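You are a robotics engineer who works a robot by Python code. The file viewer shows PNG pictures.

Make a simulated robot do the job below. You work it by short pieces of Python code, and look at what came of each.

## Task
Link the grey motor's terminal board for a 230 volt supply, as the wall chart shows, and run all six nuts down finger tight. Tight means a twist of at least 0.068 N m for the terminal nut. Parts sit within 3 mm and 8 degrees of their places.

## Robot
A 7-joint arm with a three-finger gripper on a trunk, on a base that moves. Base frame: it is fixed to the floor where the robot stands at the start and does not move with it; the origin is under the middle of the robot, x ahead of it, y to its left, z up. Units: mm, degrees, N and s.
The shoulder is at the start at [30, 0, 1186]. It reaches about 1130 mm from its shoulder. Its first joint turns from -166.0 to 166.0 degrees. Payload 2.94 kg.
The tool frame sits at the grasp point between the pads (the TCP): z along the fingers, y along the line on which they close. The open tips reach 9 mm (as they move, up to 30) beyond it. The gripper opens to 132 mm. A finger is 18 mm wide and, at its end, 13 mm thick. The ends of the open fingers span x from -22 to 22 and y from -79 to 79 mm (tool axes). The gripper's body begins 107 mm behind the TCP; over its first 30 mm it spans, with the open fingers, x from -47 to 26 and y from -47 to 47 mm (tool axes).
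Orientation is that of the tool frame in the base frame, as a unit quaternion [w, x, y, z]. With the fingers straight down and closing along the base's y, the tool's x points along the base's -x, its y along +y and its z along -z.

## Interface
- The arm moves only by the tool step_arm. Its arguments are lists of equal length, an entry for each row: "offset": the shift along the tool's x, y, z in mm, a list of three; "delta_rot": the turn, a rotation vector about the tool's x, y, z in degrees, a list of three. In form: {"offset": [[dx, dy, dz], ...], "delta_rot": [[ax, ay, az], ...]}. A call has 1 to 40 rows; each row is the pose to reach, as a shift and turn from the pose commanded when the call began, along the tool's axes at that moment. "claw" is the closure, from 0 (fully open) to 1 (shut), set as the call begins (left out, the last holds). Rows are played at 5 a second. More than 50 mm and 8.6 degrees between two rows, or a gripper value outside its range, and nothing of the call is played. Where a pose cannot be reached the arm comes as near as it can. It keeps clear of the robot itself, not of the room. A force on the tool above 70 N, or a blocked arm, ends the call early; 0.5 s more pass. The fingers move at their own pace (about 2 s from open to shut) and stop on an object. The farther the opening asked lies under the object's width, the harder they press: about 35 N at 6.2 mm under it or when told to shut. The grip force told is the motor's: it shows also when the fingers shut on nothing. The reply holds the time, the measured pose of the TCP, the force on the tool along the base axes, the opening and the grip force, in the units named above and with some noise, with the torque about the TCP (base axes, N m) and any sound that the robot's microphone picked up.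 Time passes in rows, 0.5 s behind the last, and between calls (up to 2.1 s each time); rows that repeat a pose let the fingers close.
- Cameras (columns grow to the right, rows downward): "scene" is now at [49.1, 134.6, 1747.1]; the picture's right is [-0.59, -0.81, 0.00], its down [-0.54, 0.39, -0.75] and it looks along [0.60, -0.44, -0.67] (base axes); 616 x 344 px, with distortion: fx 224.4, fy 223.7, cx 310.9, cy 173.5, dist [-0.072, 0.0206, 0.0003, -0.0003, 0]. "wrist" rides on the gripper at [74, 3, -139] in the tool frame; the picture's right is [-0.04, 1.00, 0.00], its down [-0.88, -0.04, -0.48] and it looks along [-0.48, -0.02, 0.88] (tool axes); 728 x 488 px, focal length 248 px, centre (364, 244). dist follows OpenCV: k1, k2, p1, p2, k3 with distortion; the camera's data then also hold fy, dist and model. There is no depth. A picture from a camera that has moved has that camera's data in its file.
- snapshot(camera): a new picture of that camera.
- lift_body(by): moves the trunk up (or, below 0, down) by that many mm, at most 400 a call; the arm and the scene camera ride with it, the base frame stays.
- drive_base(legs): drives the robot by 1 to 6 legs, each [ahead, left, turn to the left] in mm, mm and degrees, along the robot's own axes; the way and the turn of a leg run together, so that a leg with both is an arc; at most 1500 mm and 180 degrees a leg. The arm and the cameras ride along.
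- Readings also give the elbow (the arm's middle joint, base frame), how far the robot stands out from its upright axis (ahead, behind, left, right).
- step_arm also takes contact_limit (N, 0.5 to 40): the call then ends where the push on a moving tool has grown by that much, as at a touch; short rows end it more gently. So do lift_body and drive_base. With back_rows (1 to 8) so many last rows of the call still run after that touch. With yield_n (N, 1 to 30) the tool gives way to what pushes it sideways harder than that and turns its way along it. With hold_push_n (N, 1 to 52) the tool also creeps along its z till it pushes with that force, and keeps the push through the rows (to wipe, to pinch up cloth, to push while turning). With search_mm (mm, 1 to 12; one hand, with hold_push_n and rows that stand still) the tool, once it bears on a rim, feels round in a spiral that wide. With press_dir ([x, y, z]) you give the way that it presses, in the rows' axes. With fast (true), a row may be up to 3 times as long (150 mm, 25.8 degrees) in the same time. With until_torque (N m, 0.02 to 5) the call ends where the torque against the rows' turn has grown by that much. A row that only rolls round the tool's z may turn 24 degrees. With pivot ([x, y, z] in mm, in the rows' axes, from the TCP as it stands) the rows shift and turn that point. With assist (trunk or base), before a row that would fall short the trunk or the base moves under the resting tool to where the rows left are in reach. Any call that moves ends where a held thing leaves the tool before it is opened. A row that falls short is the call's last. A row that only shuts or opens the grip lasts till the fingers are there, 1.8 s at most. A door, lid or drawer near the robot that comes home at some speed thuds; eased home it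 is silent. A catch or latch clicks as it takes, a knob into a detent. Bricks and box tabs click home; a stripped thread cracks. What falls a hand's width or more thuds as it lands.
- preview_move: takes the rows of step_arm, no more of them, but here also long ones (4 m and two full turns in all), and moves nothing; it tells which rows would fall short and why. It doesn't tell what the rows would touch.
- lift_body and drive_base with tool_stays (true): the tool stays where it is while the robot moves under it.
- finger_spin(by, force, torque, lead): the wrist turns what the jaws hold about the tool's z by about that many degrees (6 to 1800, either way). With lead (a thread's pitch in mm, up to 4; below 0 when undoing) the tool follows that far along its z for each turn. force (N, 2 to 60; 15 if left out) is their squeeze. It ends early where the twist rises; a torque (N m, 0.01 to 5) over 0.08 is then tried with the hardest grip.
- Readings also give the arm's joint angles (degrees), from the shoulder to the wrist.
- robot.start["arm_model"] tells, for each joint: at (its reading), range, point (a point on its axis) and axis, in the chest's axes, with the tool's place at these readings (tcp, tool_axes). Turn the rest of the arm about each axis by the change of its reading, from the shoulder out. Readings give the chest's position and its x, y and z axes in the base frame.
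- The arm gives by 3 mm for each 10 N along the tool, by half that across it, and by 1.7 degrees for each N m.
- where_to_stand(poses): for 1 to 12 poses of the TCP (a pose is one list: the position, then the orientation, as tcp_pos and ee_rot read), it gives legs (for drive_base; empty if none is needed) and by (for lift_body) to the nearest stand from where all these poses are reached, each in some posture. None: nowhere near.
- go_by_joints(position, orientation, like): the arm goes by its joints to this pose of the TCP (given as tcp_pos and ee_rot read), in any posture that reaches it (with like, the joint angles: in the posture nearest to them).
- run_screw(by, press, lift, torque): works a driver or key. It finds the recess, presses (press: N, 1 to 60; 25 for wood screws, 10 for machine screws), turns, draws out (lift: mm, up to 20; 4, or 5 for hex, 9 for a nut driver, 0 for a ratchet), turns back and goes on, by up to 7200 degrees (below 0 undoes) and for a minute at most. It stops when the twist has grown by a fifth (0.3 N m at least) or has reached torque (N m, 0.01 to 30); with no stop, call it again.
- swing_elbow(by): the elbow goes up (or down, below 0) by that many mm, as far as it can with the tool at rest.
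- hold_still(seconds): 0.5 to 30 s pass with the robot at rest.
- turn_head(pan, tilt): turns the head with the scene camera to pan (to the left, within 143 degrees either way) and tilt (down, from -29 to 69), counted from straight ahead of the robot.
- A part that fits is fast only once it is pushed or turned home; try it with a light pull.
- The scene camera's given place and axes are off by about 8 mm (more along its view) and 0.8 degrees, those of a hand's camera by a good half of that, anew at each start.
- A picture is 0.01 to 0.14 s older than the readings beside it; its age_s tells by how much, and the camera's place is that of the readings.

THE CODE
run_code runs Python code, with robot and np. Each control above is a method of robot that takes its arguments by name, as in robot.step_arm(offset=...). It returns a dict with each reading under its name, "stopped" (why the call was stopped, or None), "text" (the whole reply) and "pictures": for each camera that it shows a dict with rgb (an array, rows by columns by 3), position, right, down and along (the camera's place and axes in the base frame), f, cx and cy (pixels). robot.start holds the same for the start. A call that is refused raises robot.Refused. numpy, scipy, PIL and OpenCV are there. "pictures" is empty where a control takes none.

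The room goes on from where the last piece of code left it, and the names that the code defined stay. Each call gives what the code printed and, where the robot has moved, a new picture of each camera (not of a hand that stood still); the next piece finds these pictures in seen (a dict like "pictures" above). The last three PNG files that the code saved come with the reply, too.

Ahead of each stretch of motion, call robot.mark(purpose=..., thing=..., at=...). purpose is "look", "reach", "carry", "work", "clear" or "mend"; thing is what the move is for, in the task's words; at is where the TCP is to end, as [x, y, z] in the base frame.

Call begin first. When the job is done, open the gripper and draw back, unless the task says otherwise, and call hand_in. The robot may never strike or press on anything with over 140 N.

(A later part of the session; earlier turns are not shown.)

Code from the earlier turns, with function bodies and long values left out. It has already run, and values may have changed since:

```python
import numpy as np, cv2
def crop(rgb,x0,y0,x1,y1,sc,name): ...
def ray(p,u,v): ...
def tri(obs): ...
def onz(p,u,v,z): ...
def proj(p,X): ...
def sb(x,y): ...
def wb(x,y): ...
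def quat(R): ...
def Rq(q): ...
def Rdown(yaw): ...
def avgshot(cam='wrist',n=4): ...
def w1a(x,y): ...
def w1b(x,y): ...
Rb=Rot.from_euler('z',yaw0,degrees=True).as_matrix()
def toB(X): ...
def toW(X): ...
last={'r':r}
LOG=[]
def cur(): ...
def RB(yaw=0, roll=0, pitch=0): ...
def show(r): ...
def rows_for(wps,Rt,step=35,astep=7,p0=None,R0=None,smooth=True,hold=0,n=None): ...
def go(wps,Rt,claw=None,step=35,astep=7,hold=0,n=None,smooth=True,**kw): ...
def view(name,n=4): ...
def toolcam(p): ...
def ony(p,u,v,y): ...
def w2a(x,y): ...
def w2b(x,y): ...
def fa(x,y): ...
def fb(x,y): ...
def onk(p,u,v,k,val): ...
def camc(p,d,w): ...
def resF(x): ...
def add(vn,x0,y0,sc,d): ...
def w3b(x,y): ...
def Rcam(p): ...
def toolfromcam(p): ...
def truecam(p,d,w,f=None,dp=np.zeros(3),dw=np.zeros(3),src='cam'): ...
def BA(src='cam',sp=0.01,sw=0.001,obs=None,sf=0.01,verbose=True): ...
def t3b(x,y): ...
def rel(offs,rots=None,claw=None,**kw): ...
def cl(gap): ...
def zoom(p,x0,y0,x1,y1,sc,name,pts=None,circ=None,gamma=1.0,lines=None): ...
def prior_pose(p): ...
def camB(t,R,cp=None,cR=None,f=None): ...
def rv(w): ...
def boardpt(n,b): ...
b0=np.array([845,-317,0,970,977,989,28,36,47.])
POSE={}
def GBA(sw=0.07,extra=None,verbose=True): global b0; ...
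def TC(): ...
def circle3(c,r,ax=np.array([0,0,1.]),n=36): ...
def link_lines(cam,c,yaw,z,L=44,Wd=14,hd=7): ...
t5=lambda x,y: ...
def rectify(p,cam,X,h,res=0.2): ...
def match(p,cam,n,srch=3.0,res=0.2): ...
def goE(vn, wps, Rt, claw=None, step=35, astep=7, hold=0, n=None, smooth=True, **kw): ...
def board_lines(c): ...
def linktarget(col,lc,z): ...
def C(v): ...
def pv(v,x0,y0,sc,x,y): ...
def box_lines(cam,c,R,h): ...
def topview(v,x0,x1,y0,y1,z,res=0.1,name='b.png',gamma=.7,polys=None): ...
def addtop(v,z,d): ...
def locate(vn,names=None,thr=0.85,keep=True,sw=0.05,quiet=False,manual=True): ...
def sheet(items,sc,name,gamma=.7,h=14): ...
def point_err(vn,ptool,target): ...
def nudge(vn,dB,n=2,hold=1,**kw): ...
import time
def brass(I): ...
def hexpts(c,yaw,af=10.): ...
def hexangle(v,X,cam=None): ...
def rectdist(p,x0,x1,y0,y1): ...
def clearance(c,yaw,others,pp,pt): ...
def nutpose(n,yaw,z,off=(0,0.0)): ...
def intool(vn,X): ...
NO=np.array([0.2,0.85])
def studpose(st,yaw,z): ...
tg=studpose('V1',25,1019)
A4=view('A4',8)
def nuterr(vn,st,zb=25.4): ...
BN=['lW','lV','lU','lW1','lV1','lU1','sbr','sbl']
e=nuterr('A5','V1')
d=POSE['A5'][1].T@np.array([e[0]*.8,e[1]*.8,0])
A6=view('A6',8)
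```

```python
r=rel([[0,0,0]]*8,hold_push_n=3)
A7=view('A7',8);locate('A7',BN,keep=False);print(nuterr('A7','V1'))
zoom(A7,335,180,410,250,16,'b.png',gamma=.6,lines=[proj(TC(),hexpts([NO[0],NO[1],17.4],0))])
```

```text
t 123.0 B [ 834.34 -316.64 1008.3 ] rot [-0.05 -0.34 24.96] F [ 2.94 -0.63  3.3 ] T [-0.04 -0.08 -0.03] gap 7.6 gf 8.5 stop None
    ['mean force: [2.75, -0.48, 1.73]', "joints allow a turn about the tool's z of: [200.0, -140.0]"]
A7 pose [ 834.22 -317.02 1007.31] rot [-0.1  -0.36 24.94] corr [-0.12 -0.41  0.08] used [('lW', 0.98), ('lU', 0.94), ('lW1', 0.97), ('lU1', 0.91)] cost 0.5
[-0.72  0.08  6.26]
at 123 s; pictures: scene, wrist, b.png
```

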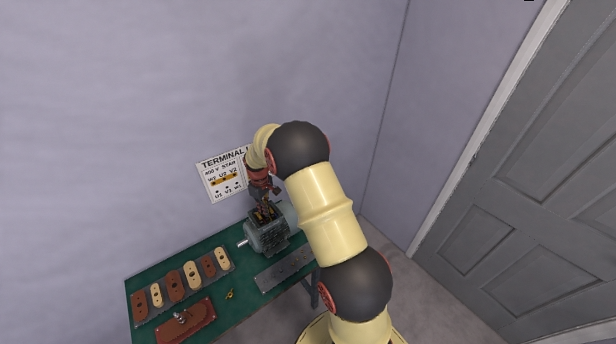

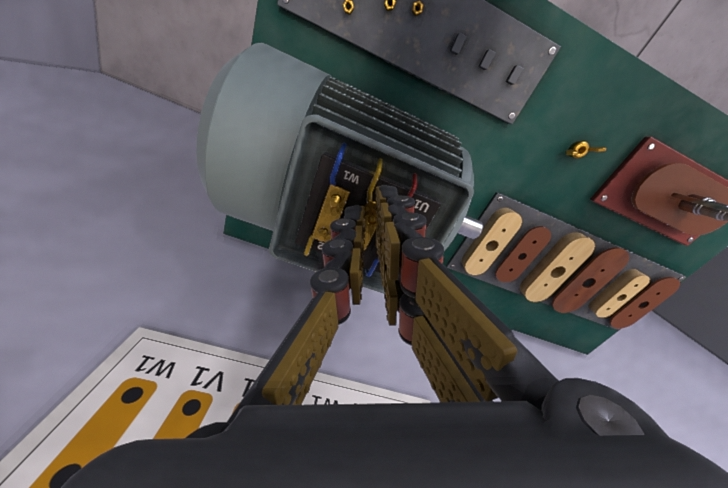

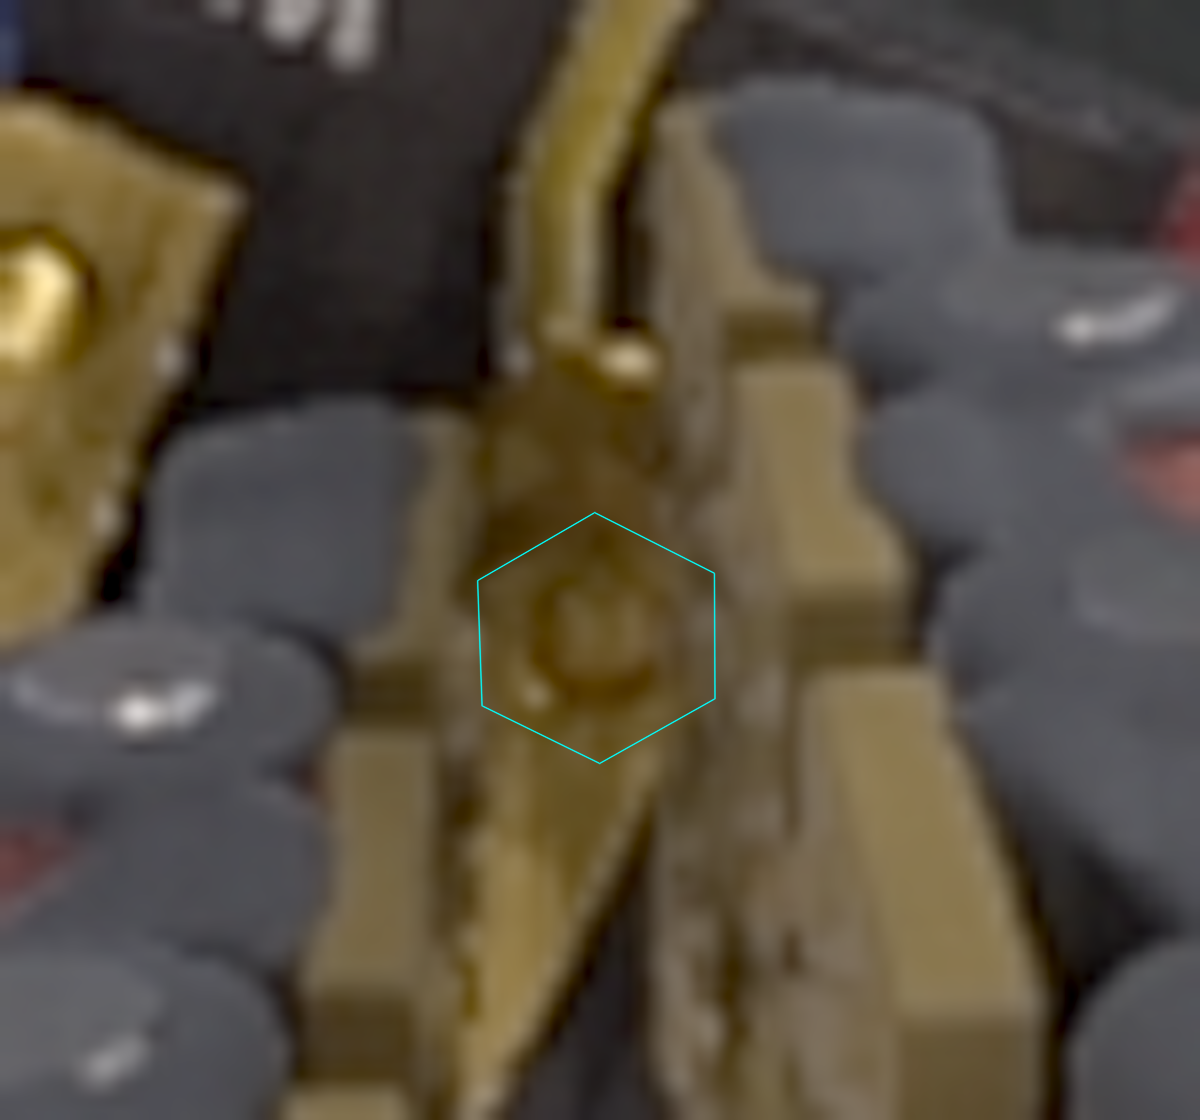

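```python
d=POSE['A7'][1].T@np.array([.6,-.1,0])
r=rel([d]*6,hold_push_n=3.5)
A8=view('A8',8);locate('A8',BN,keep=False);print(nuterr('A8','V1'))
```

```text
t 124.4 B [ 834.44 -316.67 1008.2 ] rot [-0.15 -0.21 24.96] F [-1.33 -1.39  4.5 ] T [-0.04  0.04  0.01] gap 7.6 gf 8.3 stop None
    ['mean force: [0.21, -2.01, 3.75]', "joints allow a turn about the tool's z of: [200.0, -140.0]"]
A8 pose [ 834.3  -316.98 1007.47] rot [-0.17 -0.12 24.97] corr [-0.24 -0.07 -0.26] used [('lW', 0.97), ('lU', 0.94), ('lW1', 0.97), ('lU1', 0.9)] cost 0.5
[-0.71  0.1   6.11]
at 124 s; pictures: scene, wrist
```

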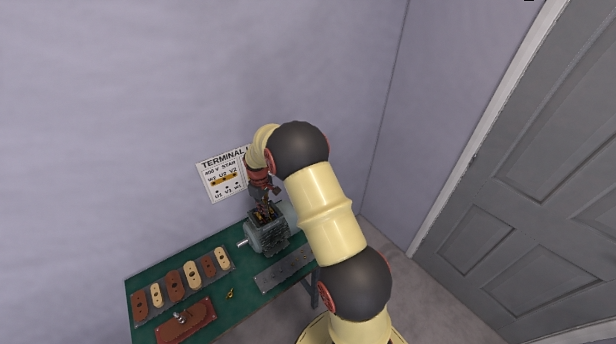

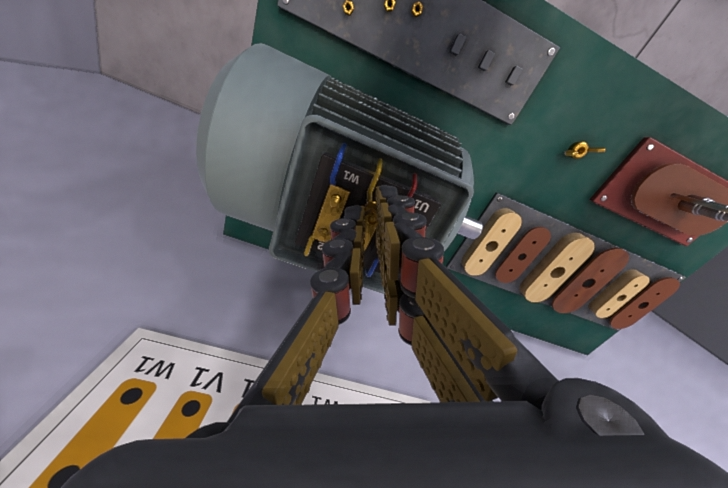

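```python
robot.mark(purpose="work",thing="first nut: run it down on V1",at=toW([834.3,-317,1004]).tolist())
t0=time.time()
r=robot.finger_spin(by=44,force=12,torque=0.08,lead=1.0);last['r']=r;LOG.append(r);show(r);print(time.time()-t0)
A9=view('A9',8);locate('A9',BN,keep=False)
zoom(A9,335,180,410,250,16,'b.png',gamma=.6,lines=[proj(TC(),hexpts([NO[0],NO[1],17.4],0))])
```

```text
t 136.5 B [ 833.72 -316.98 1005.9 ] rot [ -0.37  -0.18 -19.09] F [ 0.32  0.01 -0.3 ] T [ 0.02 -0.03 -0.01] gap 14.3 gf 0.1 stop None
    ['mean force: [-0.19, -0.74, 1.16]', 'fingers rolled: 44.0', 'strokes: 1']
18.978489637374878
A9 pose [ 834.18 -316.37 1005.63] rot [ -0.42  -0.06 -19.15] corr [ 0.26 -0.73  0.08] used [('lW', 0.98), ('lV', 0.97), ('lU', 0.96), ('lW1', 0.97), ('lV1', 0.96), ('lU1', 0.97), ('sbr', 0.87)] cost 6.8
at 137 s; pictures: scene, wrist, b.png
```

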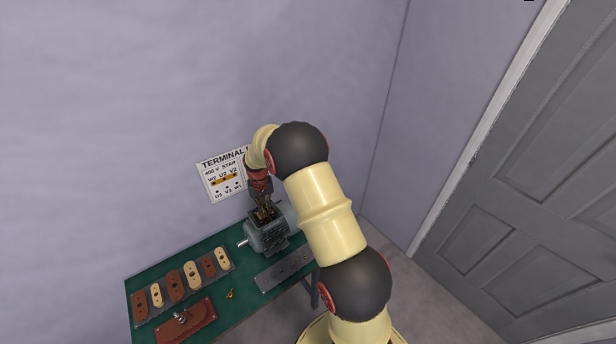

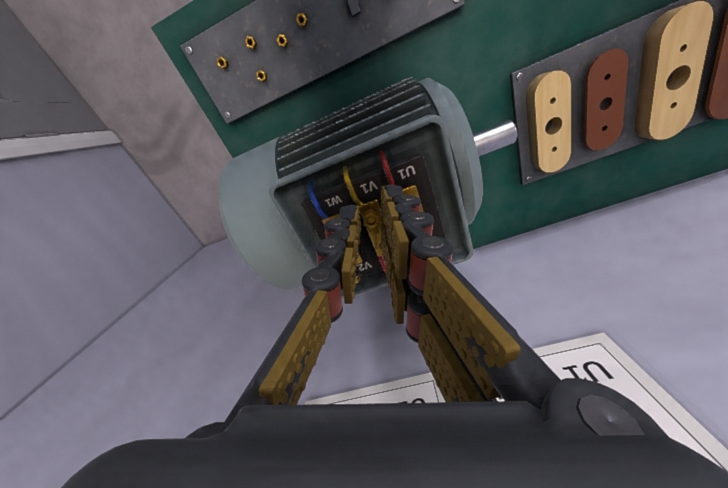

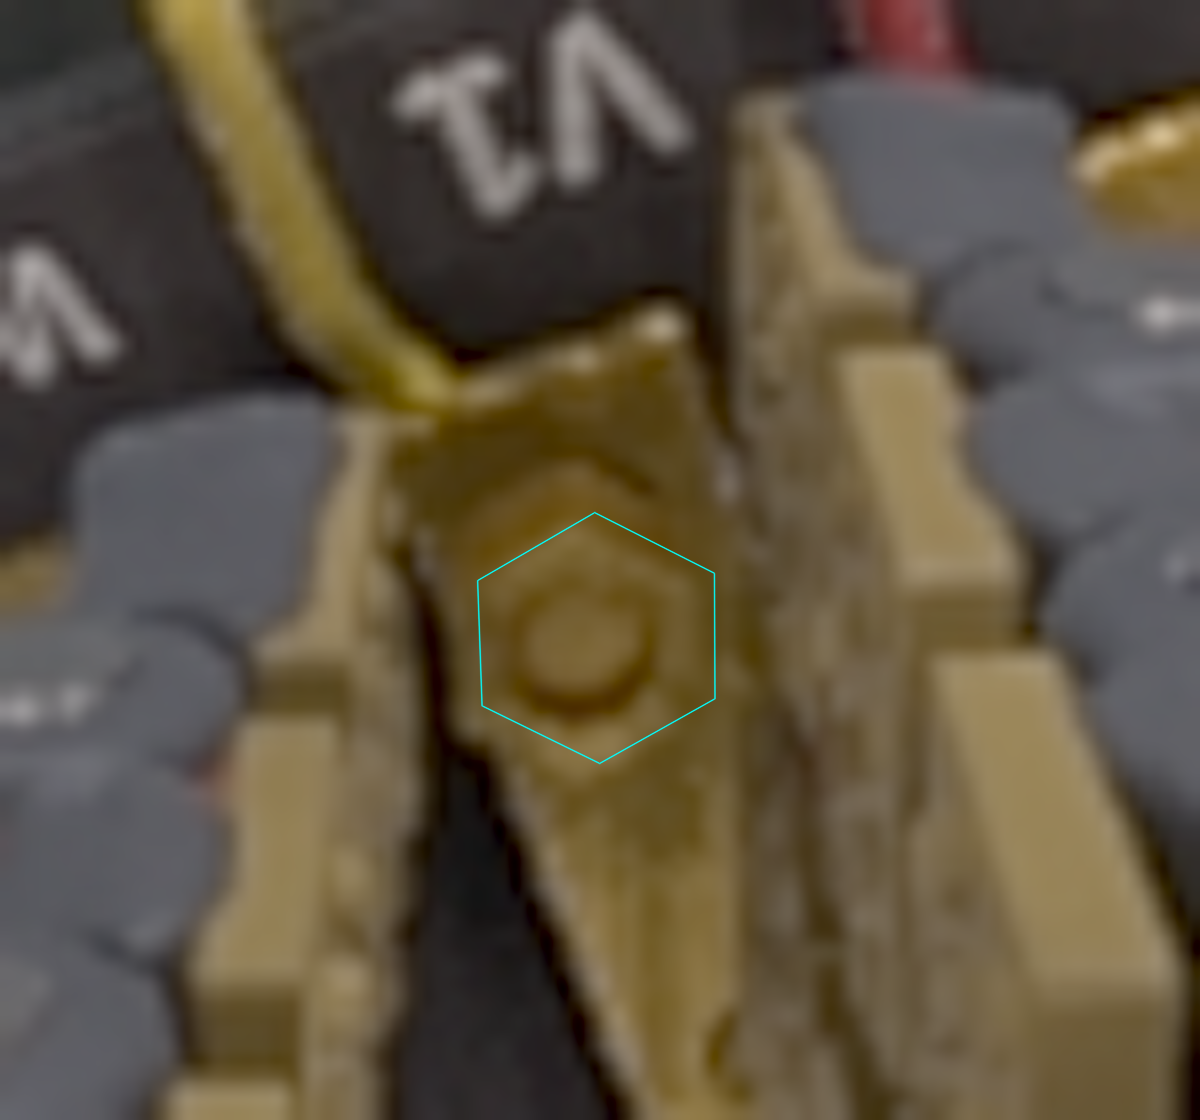

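```python
def yawnow():
    R=Rb.T@Rq(last['r']['ee_rot'])@np.diag([-1.,1,-1]);return np.degrees(np.arctan2(R[1,0],R[0,0]))
def brief(r,tag=''):
    p=toB(r['tcp_pos']);print(tag,'t %.1f'%r['time_s'],p,'yaw %.1f'%yawnow(),'F',toB(r['wrist_force']),'Tz %.2f'%r['wrist_torque'][2],'gap',r['finger_gap'],'gf',r['grasp_force'],r['stopped'] or '',[l for l in r['text'].split('\n') if 'sound' in l or 'heard' in l])
def call(offs,rots,**kw):
    r=robot.step_arm(offset=[list(map(float,o)) for o in offs],delta_rot=[list(map(float,o)) for o in rots],**kw);last['r']=r;LOG.append(r);return r
def rollrows(a,maxstep=23.9):
    n=int(np.ceil(abs(a)/maxstep));return [a*(i+1)/n for i in range(n)]
def back(a,gap=15.3,shift=None,wait=True):
    offs=[[0,0,0]] if wait else [];rots=[[0,0,0]] if wait else [];sh=[0,0,0];a0=0
    if shift is not None and np.linalg.norm(shift)>1e-6:
        sh=list(shift);a0=min(a,8);offs.append(sh);rots.append([0,0,-a0])
    for x in rollrows(a-a0): offs.append(sh);rots.append([0,0,-a0-x])
    return call(offs,rots,claw=cl(gap))
def fwd(a,push=0,gap=4.2,torque=0.07,maxstep=23.9):
    offs=[[0,0,0]];rots=[[0,0,0]];a0=0
    if push: a0=min(a,8);offs.append([0,0,push]);rots.append([0,0,a0])
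    for x in rollrows(a-a0,maxstep): offs.append([0,0,push]);rots.append([0,0,a0+x])
    kw={'until_torque':torque} if torque else {}
    return call(offs,rots,claw=cl(gap),**kw)
t0=time.time()
r=back(47.5,shift=[0,0,-0.8],wait=False);brief(r,'back')
r=fwd(47.5,push=0.8);brief(r,'fwd ')
r=back(47.5,shift=[0,0,-0.8]);brief(r,'back')
print(time.time()-t0)
A10=view('A10',8);locate('A10',BN,keep=False)
zoom(A10,335,180,410,250,16,'b.png',gamma=.6,lines=[proj(C('A10'),hexpts(boardpt('V1',b0)+[.7,-.1,1.8],0))])
```

```text
back t 137.7 [ 834.91 -317.22 1007.5 ] yaw 28.7 F [ 0.66 -0.61 -0.9 ] Tz 0.01 gap 16.0 gf 0.0  []
fwd  t 139.6 [ 835.19 -317.3  1007.5 ] yaw -19.6 F [ 2.   -0.99  4.1 ] Tz -0.01 gap 10.2 gf 22.0  []
back t 141.7 [ 833.55 -315.79 1006.5 ] yaw 28.9 F [-0.18 -0.99 -0.5 ] Tz -0.02 gap 16.4 gf 0.1  []
5.743858575820923
A10 pose [ 834.05 -315.54 1006.06] rot [-0.12 -0.14 28.93] corr [0.21 0.51 0.07] used [('lW', 0.97), ('lW1', 0.97)] cost 0.7
at 142 s; pictures: scene, wrist, b.png
```

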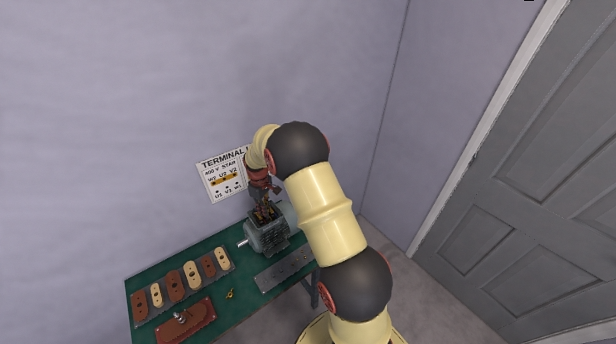

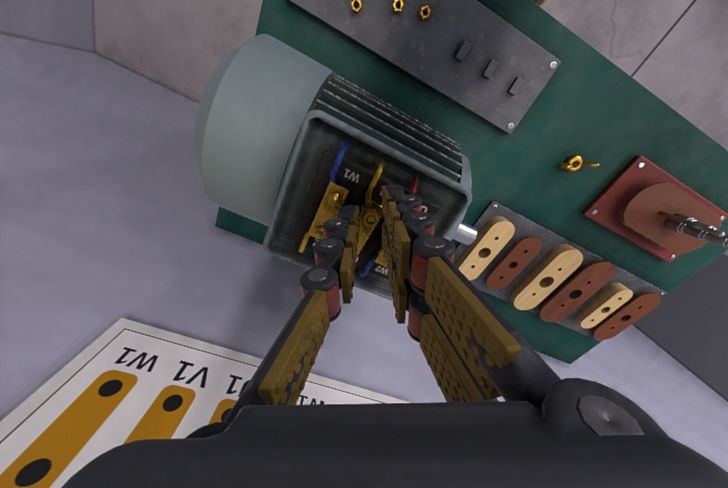

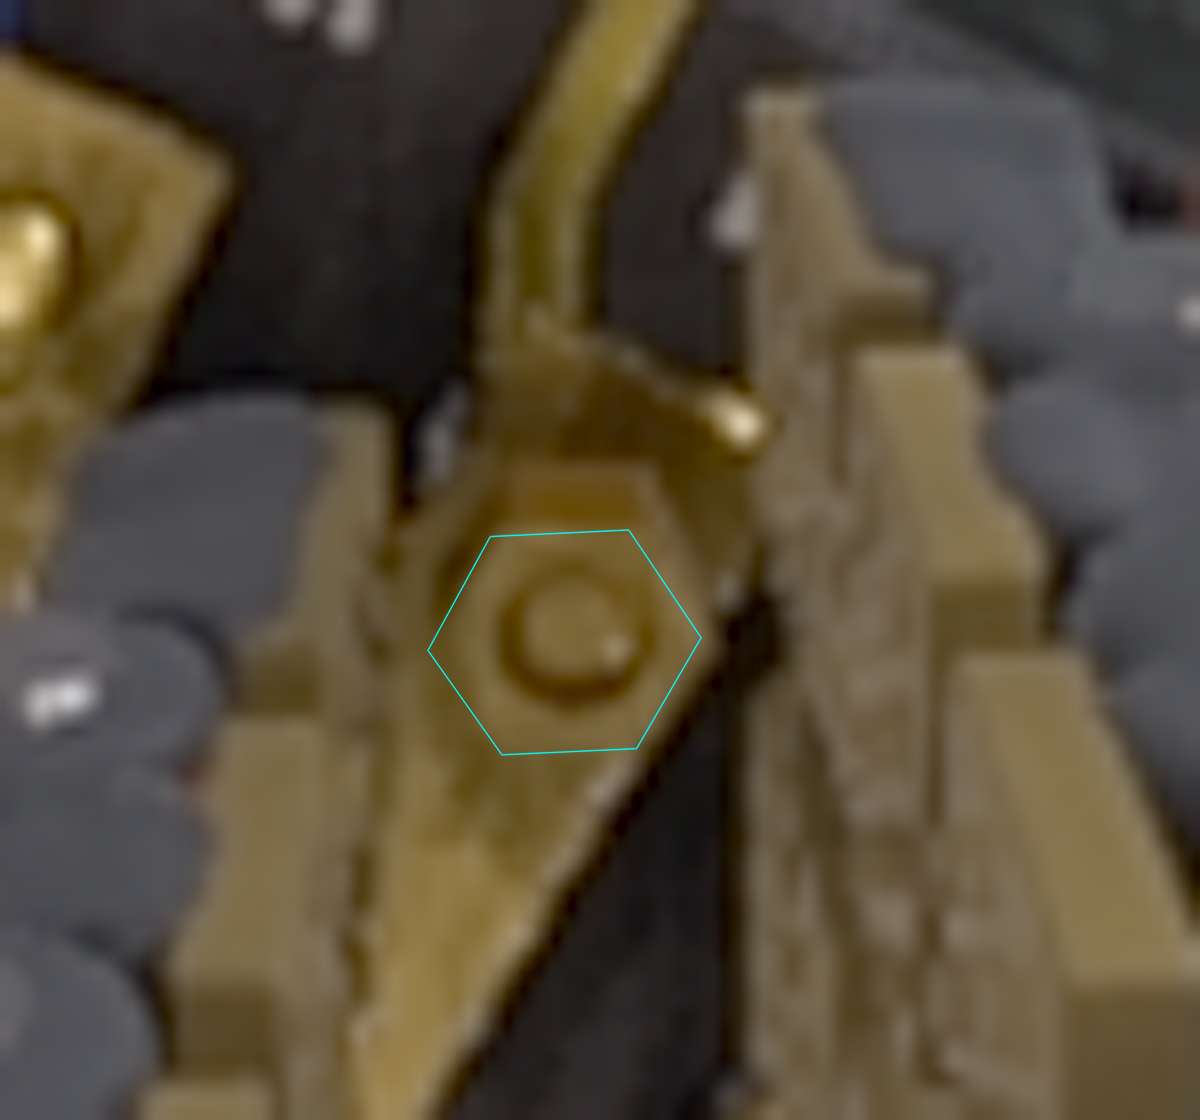

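```python
for i in range(8):
    r=fwd(48,push=0.8);brief(r,'fwd ')
    if r['stopped']: break
    r=back(48,shift=[0,0,-0.7]);brief(r,'back')
    if r['stopped']: break
A11=view('A11',8);locate('A11',BN,keep=False)
zoom(A11,335,180,410,250,16,'b.png',gamma=.6,lines=[proj(C('A11'),hexpts(boardpt('V1',b0)+[.7,-.1,1.8],0))])
```

```text
fwd  t 143.7 [ 833.81 -317.42 1006.  ] yaw -19.4 F [-0.61 -2.84  1.1 ] Tz 0.00 gap 9.2 gf 21.9  []
back t 145.4 [ 835.06 -317.05 1007.8 ] yaw 28.9 F [-0.1   0.76 -0.6 ] Tz 0.00 gap 16.2 gf 0.0  []
fwd  t 147.1 [ 833.04 -317.93 1005.9 ] yaw -19.8 F [-1.01 -2.42  0.3 ] Tz 0.01 gap 7.6 gf 23.0  []
back t 148.6 [ 833.92 -316.31 1006.9 ] yaw 28.9 F [ 0.3 -0.4  0. ] Tz 0.02 gap 15.5 gf 0.1  []
fwd  t 150.6 [ 833.9  -316.72 1007.5 ] yaw -19.4 F [-2.45 -3.46  2.5 ] Tz 0.02 gap 7.4 gf 21.1  []
back t 152.4 [ 834.   -316.75 1007.  ] yaw 28.8 F [-0.96  0.28  0.  ] Tz 0.00 gap 15.4 gf 0.1  []
fwd  t 154.3 [ 833.67 -316.45 1006.4 ] yaw -19.7 F [-2.52 -4.06  2.4 ] Tz 0.01 gap 7.6 gf 13.5  []
back t 156.2 [ 835.37 -316.31 1004.7 ] yaw 28.6 F [-0.52 -0.37 -0.6 ] Tz -0.01 gap 15.8 gf 0.0  []
fwd  t 158.1 [ 833.72 -316.98 1005.6 ] yaw -19.8 F [-1.54 -3.93  1.6 ] Tz 0.00 gap 7.4 gf 16.7  []
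back t 160.2 [ 833.44 -316.17 1007.3 ] yaw 28.9 F [ 0.23 -0.27 -0.6 ] Tz 0.04 gap 16.4 gf 0.1  []
fwd  t 161.8 [ 833.15 -316.09 1005.3 ] yaw -19.6 F [-0.77 -2.69  0.5 ] Tz 0.05 gap 7.6 gf 25.4  []
back t 163.5 [ 833.82 -315.56 1006.2 ] yaw 28.6 F [-0.41  0.01 -0.3 ] Tz 0.03 gap 16.0 gf 0.1  []
fwd  t 165.6 [ 833.63 -316.96 1006.8 ] yaw -19.6 F [-2.64 -3.4   1.3 ] Tz 0.01 gap 7.6 gf 14.7  []
back t 167.3 [ 834.84 -315.64 1004.8 ] yaw 28.6 F [-1.1 -0.2  0.1] Tz -0.01 gap 15.7 gf 0.0  []
fwd  t 169.1 [ 834.42 -317.08 1006.  ] yaw -19.7 F [-2.34 -4.53 -0.1 ] Tz 0.01 gap 7.8 gf 16.3  []
back t 171.2 [ 835.13 -315.72 1005.8 ] yaw 28.8 F [ 0.41 -0.74 -0.2 ] Tz 0.03 gap 15.6 gf 0.1  []
A11 pose [ 834.05 -315.27 1005.53] rot [-0.15  0.08 28.73] corr [-0.16  0.43 -0.02] used [('lW', 0.97), ('lW1', 0.97)] cost 0.4
at 171 s; pictures: scene, wrist, b.png
```

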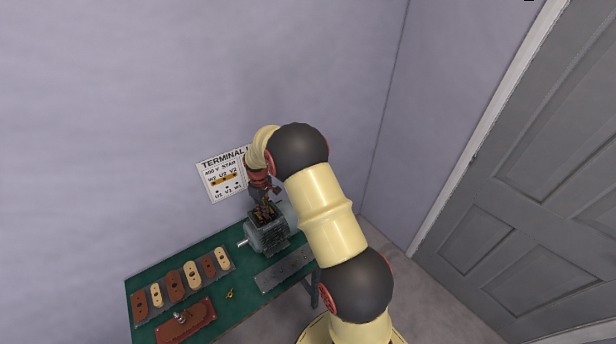

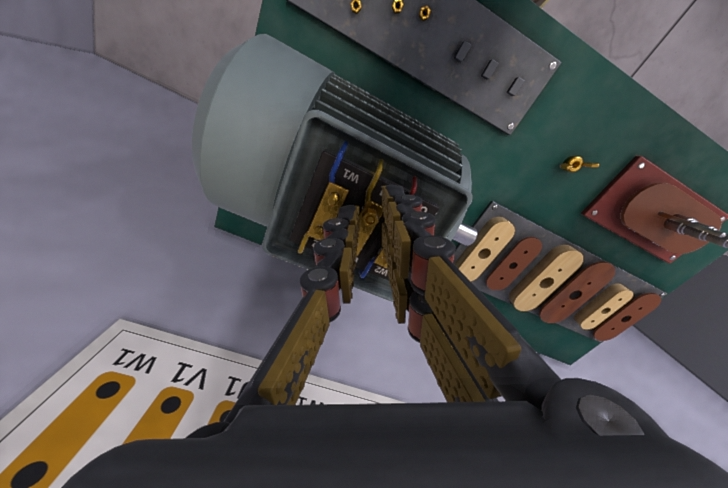

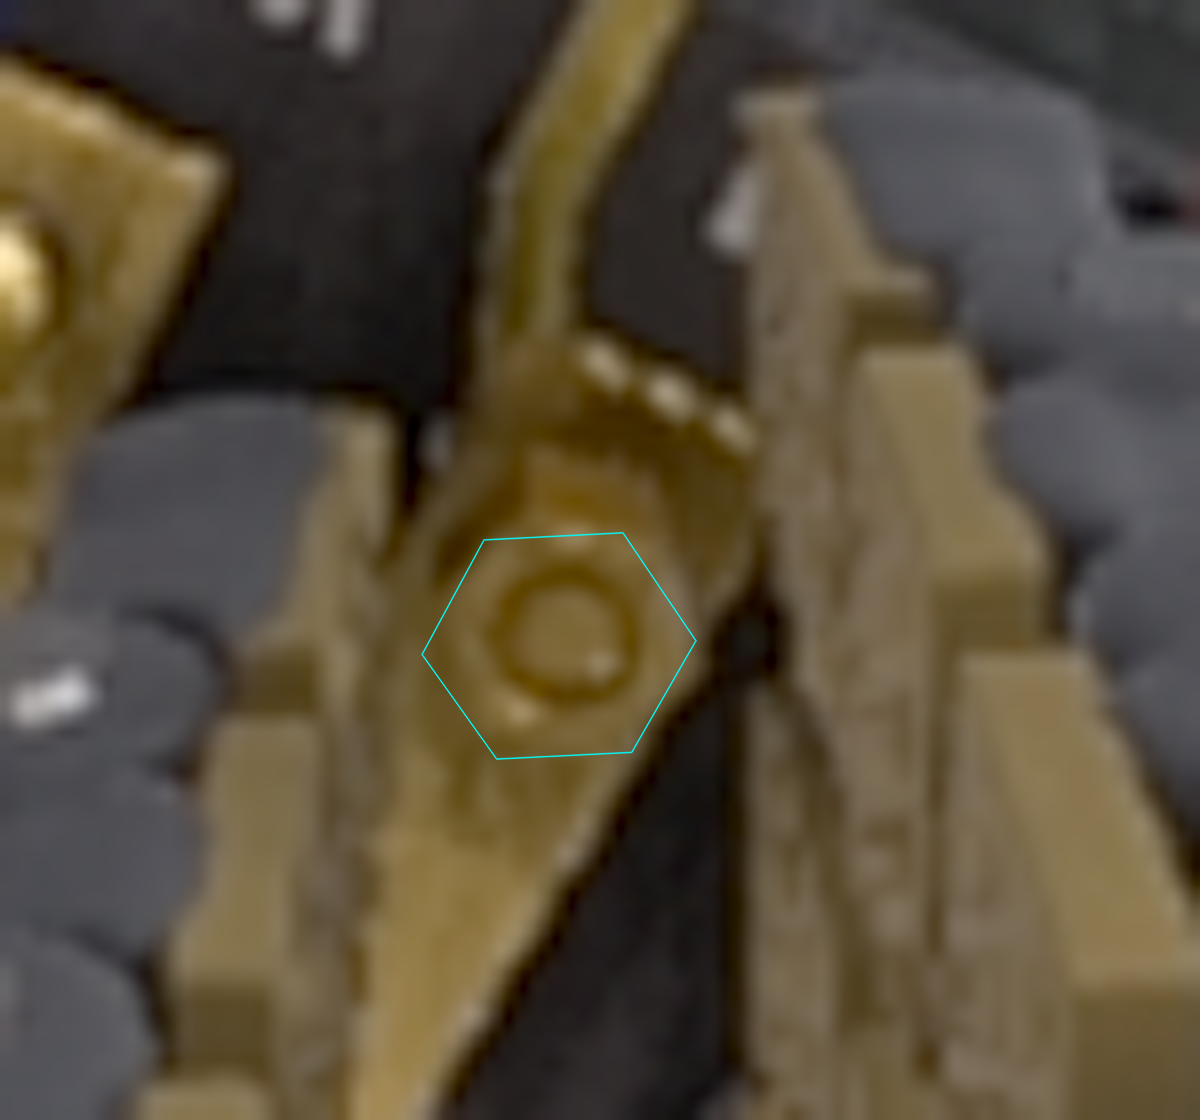

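```python
def toolvec(dB): return Rq(last['r']['ee_rot']).T@toW(dB)
def run_down(a,nmax,zstep=0.5,every=4,fb=True,torque=0.07,gap=4.2,ogap=15.3,first_shift=None):
    for i in range(nmax):
        r=fwd(a,gap=gap,torque=torque);brief(r,'fwd ')
        if r['stopped']: return 'stop'
        sh=None
        if i==0 and first_shift is not None: sh=toolvec(first_shift)
        elif i%every==every-1: sh=np.array([0,0,zstep])
        r=back(a,gap=ogap,shift=sh);brief(r,'back')
        if r['stopped']: return 'backstop'
    return 'more'
print(run_down(48,10,first_shift=[-.3,-.7,0],zstep=0.4))
A12=view('A12',8);locate('A12',BN,keep=False)
zoom(A12,335,180,410,250,16,'b.png',gamma=.6)
```

```text
fwd  t 173.1 [ 835.13 -315.72 1005.4 ] yaw -19.3 F [-0.14 -2.66  0.  ] Tz 0.01 gap 10.0 gf 22.1  []
back t 174.8 [ 833.26 -317.89 1006.6 ] yaw 28.6 F [-0.41 -0.71  0.4 ] Tz 0.00 gap 15.9 gf 0.0  []
fwd  t 176.7 [ 834.11 -317.82 1005.4 ] yaw -19.6 F [ 0.07 -1.58  0.5 ] Tz 0.00 gap 7.9 gf 15.5  []
back t 178.1 [ 833.2  -317.36 1006.5 ] yaw 28.6 F [ 0.36  0.52 -0.4 ] Tz -0.02 gap 16.4 gf 0.1  []
fwd  t 180.0 [ 833.28 -317.79 1005.4 ] yaw -19.4 F [-0.41 -2.17 -0.4 ] Tz 0.01 gap 7.5 gf 21.8  []
back t 181.8 [ 833.99 -316.44 1007.4 ] yaw 28.7 F [-1.11  0.11  0.3 ] Tz -0.02 gap 15.8 gf 0.0  []
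fwd  t 183.6 [ 834.09 -317.51 1006.2 ] yaw -19.6 F [-1.54 -1.02 -0.1 ] Tz -0.01 gap 7.5 gf 18.8  []
back t 185.2 [ 833.81 -317.42 1006.7 ] yaw 28.8 F [ 0.7  -0.82 -0.3 ] Tz 0.02 gap 16.0 gf 0.0  []
fwd  t 187.1 [ 831.96 -318.04 1004.  ] yaw -19.6 F [ 0.42 -1.06 -0.1 ] Tz -0.01 gap 7.6 gf 13.4  []
back t 188.7 [ 833.09 -316.28 1006.2 ] yaw 28.5 F [ 0.01 -0.32  0.  ] Tz 0.01 gap 15.9 gf 0.0  []
fwd  t 190.6 [ 833.48 -317.12 1006.4 ] yaw -19.7 F [ 0.51 -0.77  0.8 ] Tz 0.01 gap 7.6 gf 24.8  []
back t 192.3 [ 834.   -317.48 1005.3 ] yaw 28.7 F [-0.29 -0.65 -0.7 ] Tz -0.02 gap 15.8 gf 0.1  []
fwd  t 194.3 [ 833.6  -316.33 1004.2 ] yaw -19.7 F [-2.32 -3.39  1.  ] Tz 0.02 gap 7.4 gf 19.0  []
back t 195.8 [ 833.13 -316.5  1006.1 ] yaw 28.6 F [-0.66 -0.12 -0.4 ] Tz 0.00 gap 16.1 gf 0.0  []
fwd  t 197.6 [ 833.42 -317.31 1004.7 ] yaw -19.8 F [-0.73 -2.18 -0.5 ] Tz -0.01 gap 7.6 gf 17.3  []
back t 199.3 [ 832.76 -317.44 1005.3 ] yaw 28.7 F [-0.36  0.21  0.4 ] Tz 0.00 gap 16.1 gf 0.1  []
fwd  t 200.7 [ 832.34 -316.38 1004.5 ] yaw -19.6 F [-1.03 -1.06 -0.2 ] Tz -0.01 gap 7.7 gf 24.4  []
back t 202.4 [ 832.27 -316.26 1005.  ] yaw 28.7 F [-0.29  0.81  0.6 ] Tz 0.01 gap 15.6 gf 0.0  []
fwd  t 204.3 [ 832.21 -316.45 1004.9 ] yaw -19.6 F [-0.32 -0.01  0.1 ] Tz 0.03 gap 7.7 gf 14.8  []
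back t 206.0 [ 833.97 -316.85 1005.9 ] yaw 28.7 F [-0.22 -0.04  0.2 ] Tz 0.00 gap 16.2 gf 0.0  []
more
A12 pose [ 833.59 -316.91 1005.02] rot [ 0.01  0.21 28.74] corr [ 0.   -0.6  -0.02] used [('lW', 0.97), ('lW1', 0.97)] cost 0.7
at 206 s; pictures: scene, wrist, b.png
```

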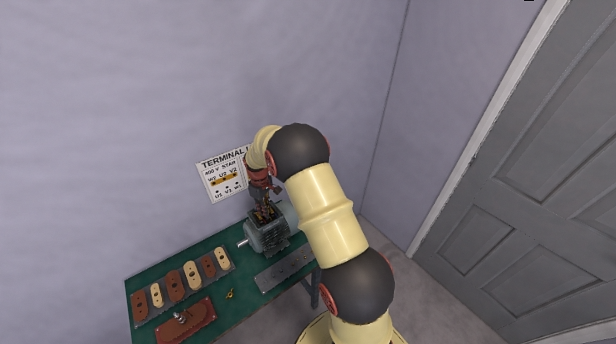

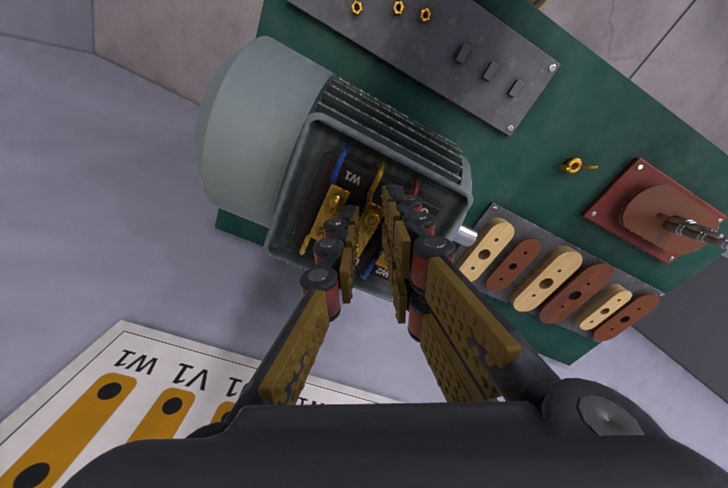

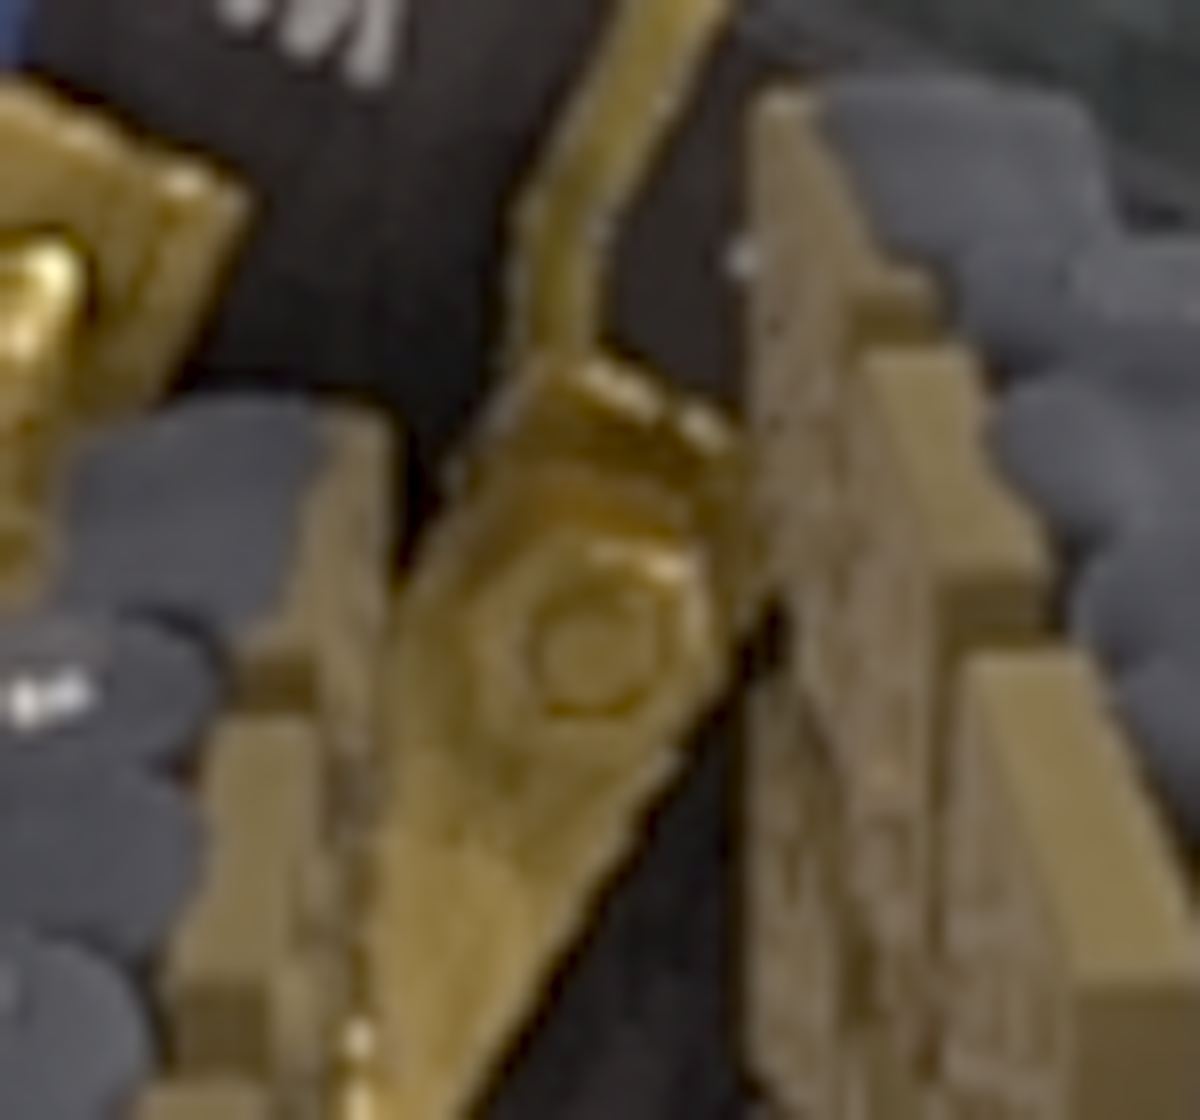

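```python
res=run_down(48,10,zstep=0.5,every=3);print(res)
A13=view('A13',8);locate('A13',BN,keep=False)
zoom(A13,335,180,410,250,16,'b.png',gamma=.6)
```

```text
fwd  t 208.1 [ 833.89 -317.14 1005.5 ] yaw -19.6 F [0.98 0.14 0.4 ] Tz -0.01 gap 7.5 gf 25.0  []
back t 209.7 [ 833.04 -317.93 1005.3 ] yaw 28.6 F [-0.06 -0.19 -0.4 ] Tz 0.01 gap 15.6 gf 0.0  []
fwd  t 211.7 [ 832.83 -318.29 1004.6 ] yaw -19.7 F [-0.69 -1.68 -0.2 ] Tz 0.00 gap 7.8 gf 20.6  []
back t 213.4 [ 834.59 -316.51 1005.  ] yaw 28.7 F [-0.11 -0.38  1.2 ] Tz -0.02 gap 16.1 gf 0.1  []
fwd  t 215.3 [ 835.17 -316.67 1005.3 ] yaw -19.8 F [-1.68 -1.5   0.8 ] Tz 0.04 gap 7.9 gf 18.6  []
back t 217.0 [ 833.44 -317.63 1004.7 ] yaw 28.7 F [-0.08 -0.29 -0.9 ] Tz 0.02 gap 16.1 gf 0.0  []
fwd  t 218.8 [ 833.98 -317.16 1004.6 ] yaw -19.4 F [-0.52 -1.83  0.3 ] Tz 0.05 gap 7.7 gf 15.8  []
back t 220.5 [ 833.86 -317.23 1004.3 ] yaw 28.8 F [-0.27  0.49 -0.6 ] Tz -0.03 gap 15.9 gf 0.0  []
fwd  t 223.0 [ 834.05 -317.29 1004.3 ] yaw -17.3 F [ 0.37 -0.52  0.7 ] Tz 0.02 gap 7.7 gf 21.2 stopped in row 4: the torque grew by the amount asked; the commanded pose is now the measured one []
stop
A13 pose [ 833.78 -317.55 1004.16] rot [ -0.27   0.23 -17.21] corr [ 0.12 -0.11  0.05] used [('lW', 0.97), ('lV', 0.86), ('lU', 0.96), ('lW1', 0.96), ('lV1', 0.97), ('lU1', 0.97)] cost 1.5
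at 223 s; pictures: scene, wrist, b.png
```

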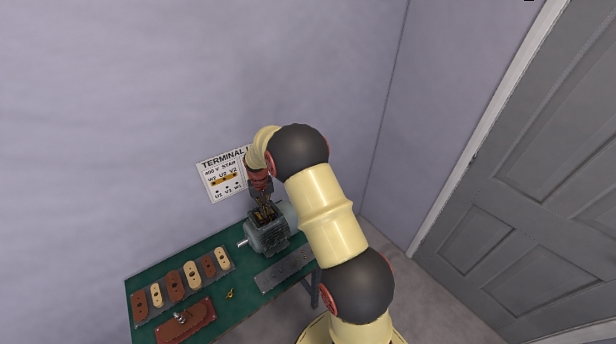

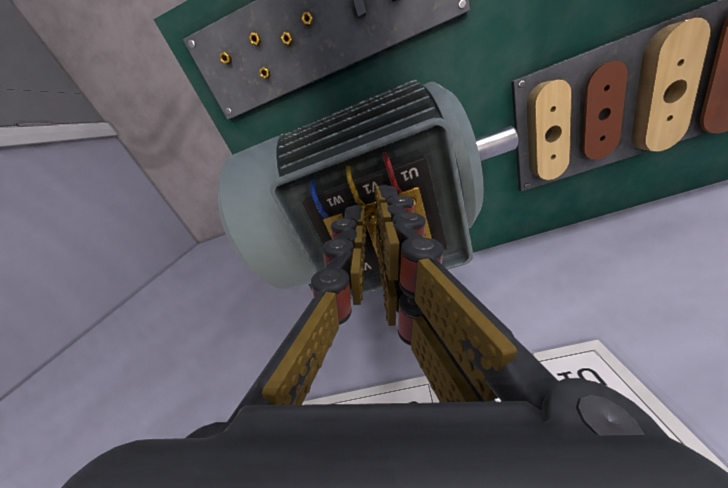

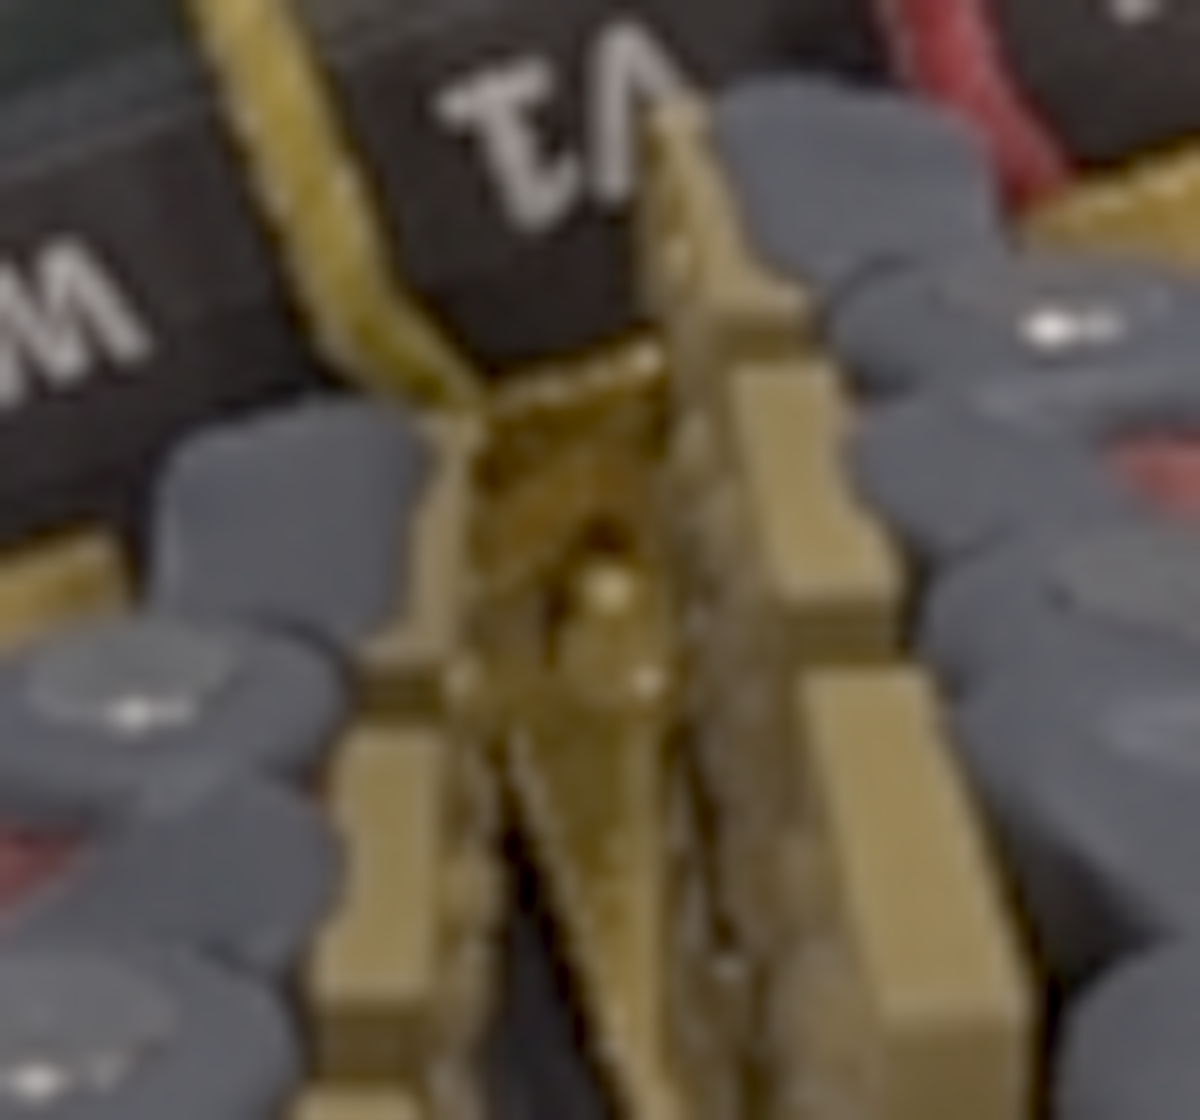

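```python
r=back(45);brief(r,'back')
def tighten(a,torque=0.13,stepd=4,gap=2.5):
    rots=[[0,0,0],[0,0,0]]+[[0,0,x] for x in rollrows(a,stepd)]
    r=call([[0,0,0]]*len(rots),rots,claw=cl(gap),until_torque=torque);brief(r,'tight');return r
r=tighten(44)
def meantorque(n=2):
    ts=[]
    for i in range(n):
        r=robot.hold_still(seconds=0.5);last['r']=r;ts.append(r['wrist_torque'][2])
    print(r['text'].split('\n')[-1],ts);return np.mean(ts)
print(r['text'])
```

```text
back t 224.5 [ 832.75 -316.39 1005.1 ] yaw 28.3 F [-0.52 -0.37  0.7 ] Tz -0.04 gap 16.2 gf 0.1  []
tight t 231.2 [ 832.76 -315.98 1004.4 ] yaw -12.8 F [0.4 0.3 0.4] Tz 0.03 gap 8.3 gf 26.9 stopped in row 13: the torque grew by the amount asked; the commanded pose is now the measured one []
time_s: 231.2
tcp_pos: [887.6, -74.2, 1004.4]
ee_rot: [-0.005, -0.028, 1.0, -0.002]
wrist_force: [0.3, 0.4, 0.4]
wrist_torque: [0.04, 0.03, 0.03]
finger_gap: 8.3
grasp_force: 26.9
joint angles: [7.2, 18.9, 29.0, 83.1, -0.1, 49.2, 6.0]
elbow: [553.5, -132.5, 1519.1]
joints allow a turn about the tool's z of: [160.0, -170.0]
trunk travel left (down, up): [-250.0, 290.0]
robot x, y, heading: [253.4, -180.4, 16.3]
stands out: [693.0, 295.0, 270.0, 270.0]
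chest position: [265.6, -178.9, 1185.3]
chest axes: [[0.96, 0.2799, -0.0053], [-0.2799, 0.96, -0.0003], [0.005, 0.0018, 1.0]]
head pan, tilt: [-36.3, 41.6]
stopped in row 13: the torque grew by the amount asked; the commanded pose is now the measured one
at 231 s; pictures: scene, wrist
```

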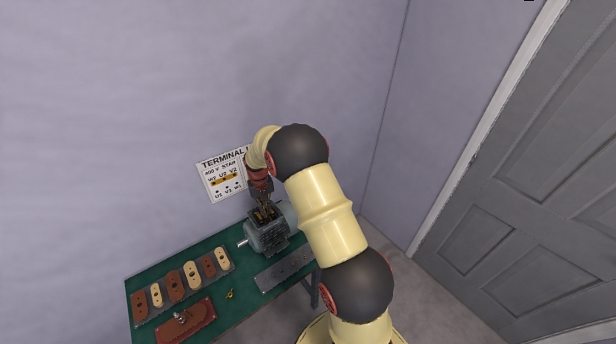

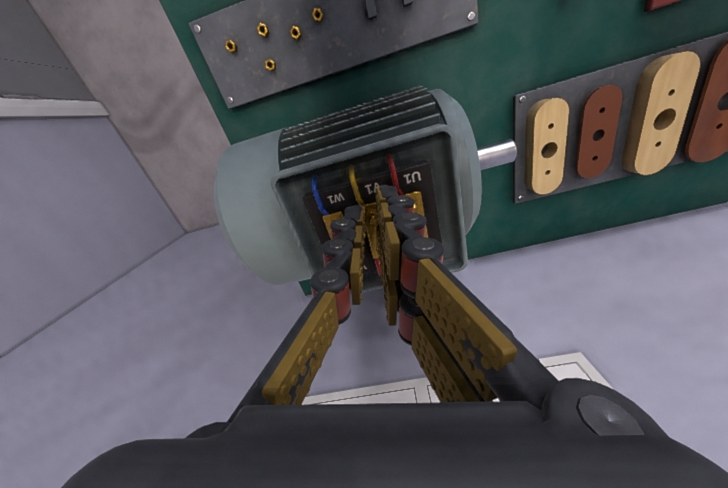

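```python
r=call([[0,0,0]]*4,[[0,0,1],[0,0,2],[0,0,2],[0,0,2]]);brief(r,'load');print(r['wrist_torque'],[l for l in r['text'].split('\n') if 'mean' in l])
```

```text
load t 232.1 [ 832.76 -315.98 1004.4 ] yaw -14.7 F [ 1.29  0.15 -0.2 ] Tz 0.08 gap 8.3 gf 27.1  []
[0.0, 0.06, 0.08] ['mean force: [0.2, 0.15, 0.19]']
at 232 s; pictures: scene, wrist
```

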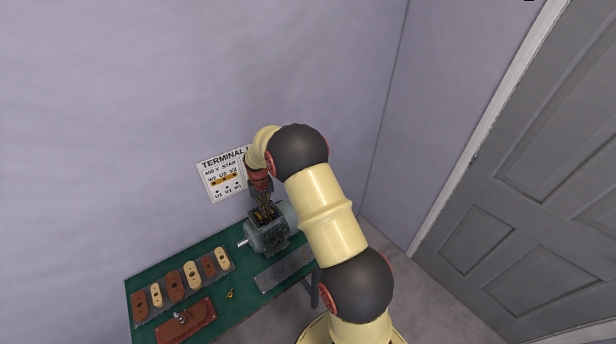

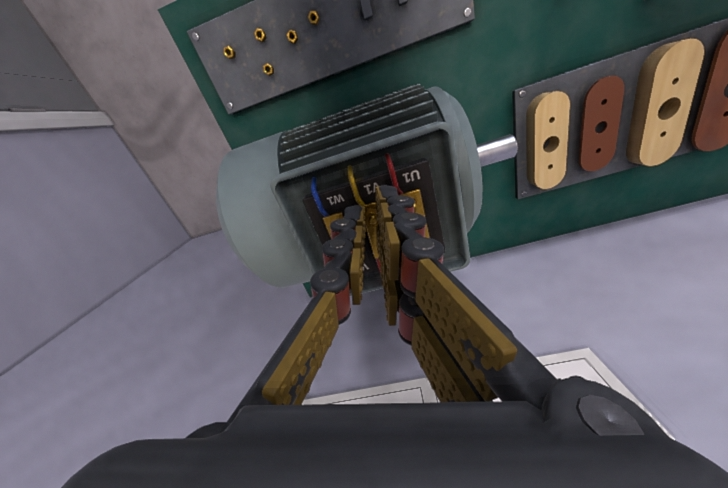

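```python
r=back(43);brief(r,'back')
r=tighten(44,torque=0.19,stepd=8,gap=1.5)
r=call([[0,0,0]]*3,[[0,0,1.5],[0,0,2.5],[0,0,2.5]]);brief(r,'load')
meantorque(2)
A14=view('A14',8);locate('A14',BN,keep=False)
zoom(A14,335,180,410,250,16,'b.png',gamma=.6)
```

```text
back t 233.6 [ 832.41 -315.77 1004.2 ] yaw 28.4 F [-0.06 -0.19  0.1 ] Tz -0.04 gap 16.5 gf 0.1  []
tight t 236.9 [ 833.41 -317.73 1003.9 ] yaw -15.4 F [2.47 0.64 0.2 ] Tz 0.15 gap 7.4 gf 35.1  []
load t 237.5 [ 833.41 -317.73 1003.9 ] yaw -18.2 F [ 1.57 -0.34 -0.5 ] Tz 0.10 gap 7.4 gf 34.8  []
head pan, tilt: [-36.3, 41.6] [0.04, 0.04]
A14 pose [ 833.8  -317.54 1003.57] rot [ -0.29   0.68 -18.31] corr [-0.26 -0.3  -0.07] used [('lW', 0.98), ('lV', 0.87), ('lU', 0.96), ('lW1', 0.98), ('lV1', 0.96), ('lU1', 0.97), ('sbr', 0.91)] cost 9.7
at 239 s; pictures: scene, wrist, b.png
```

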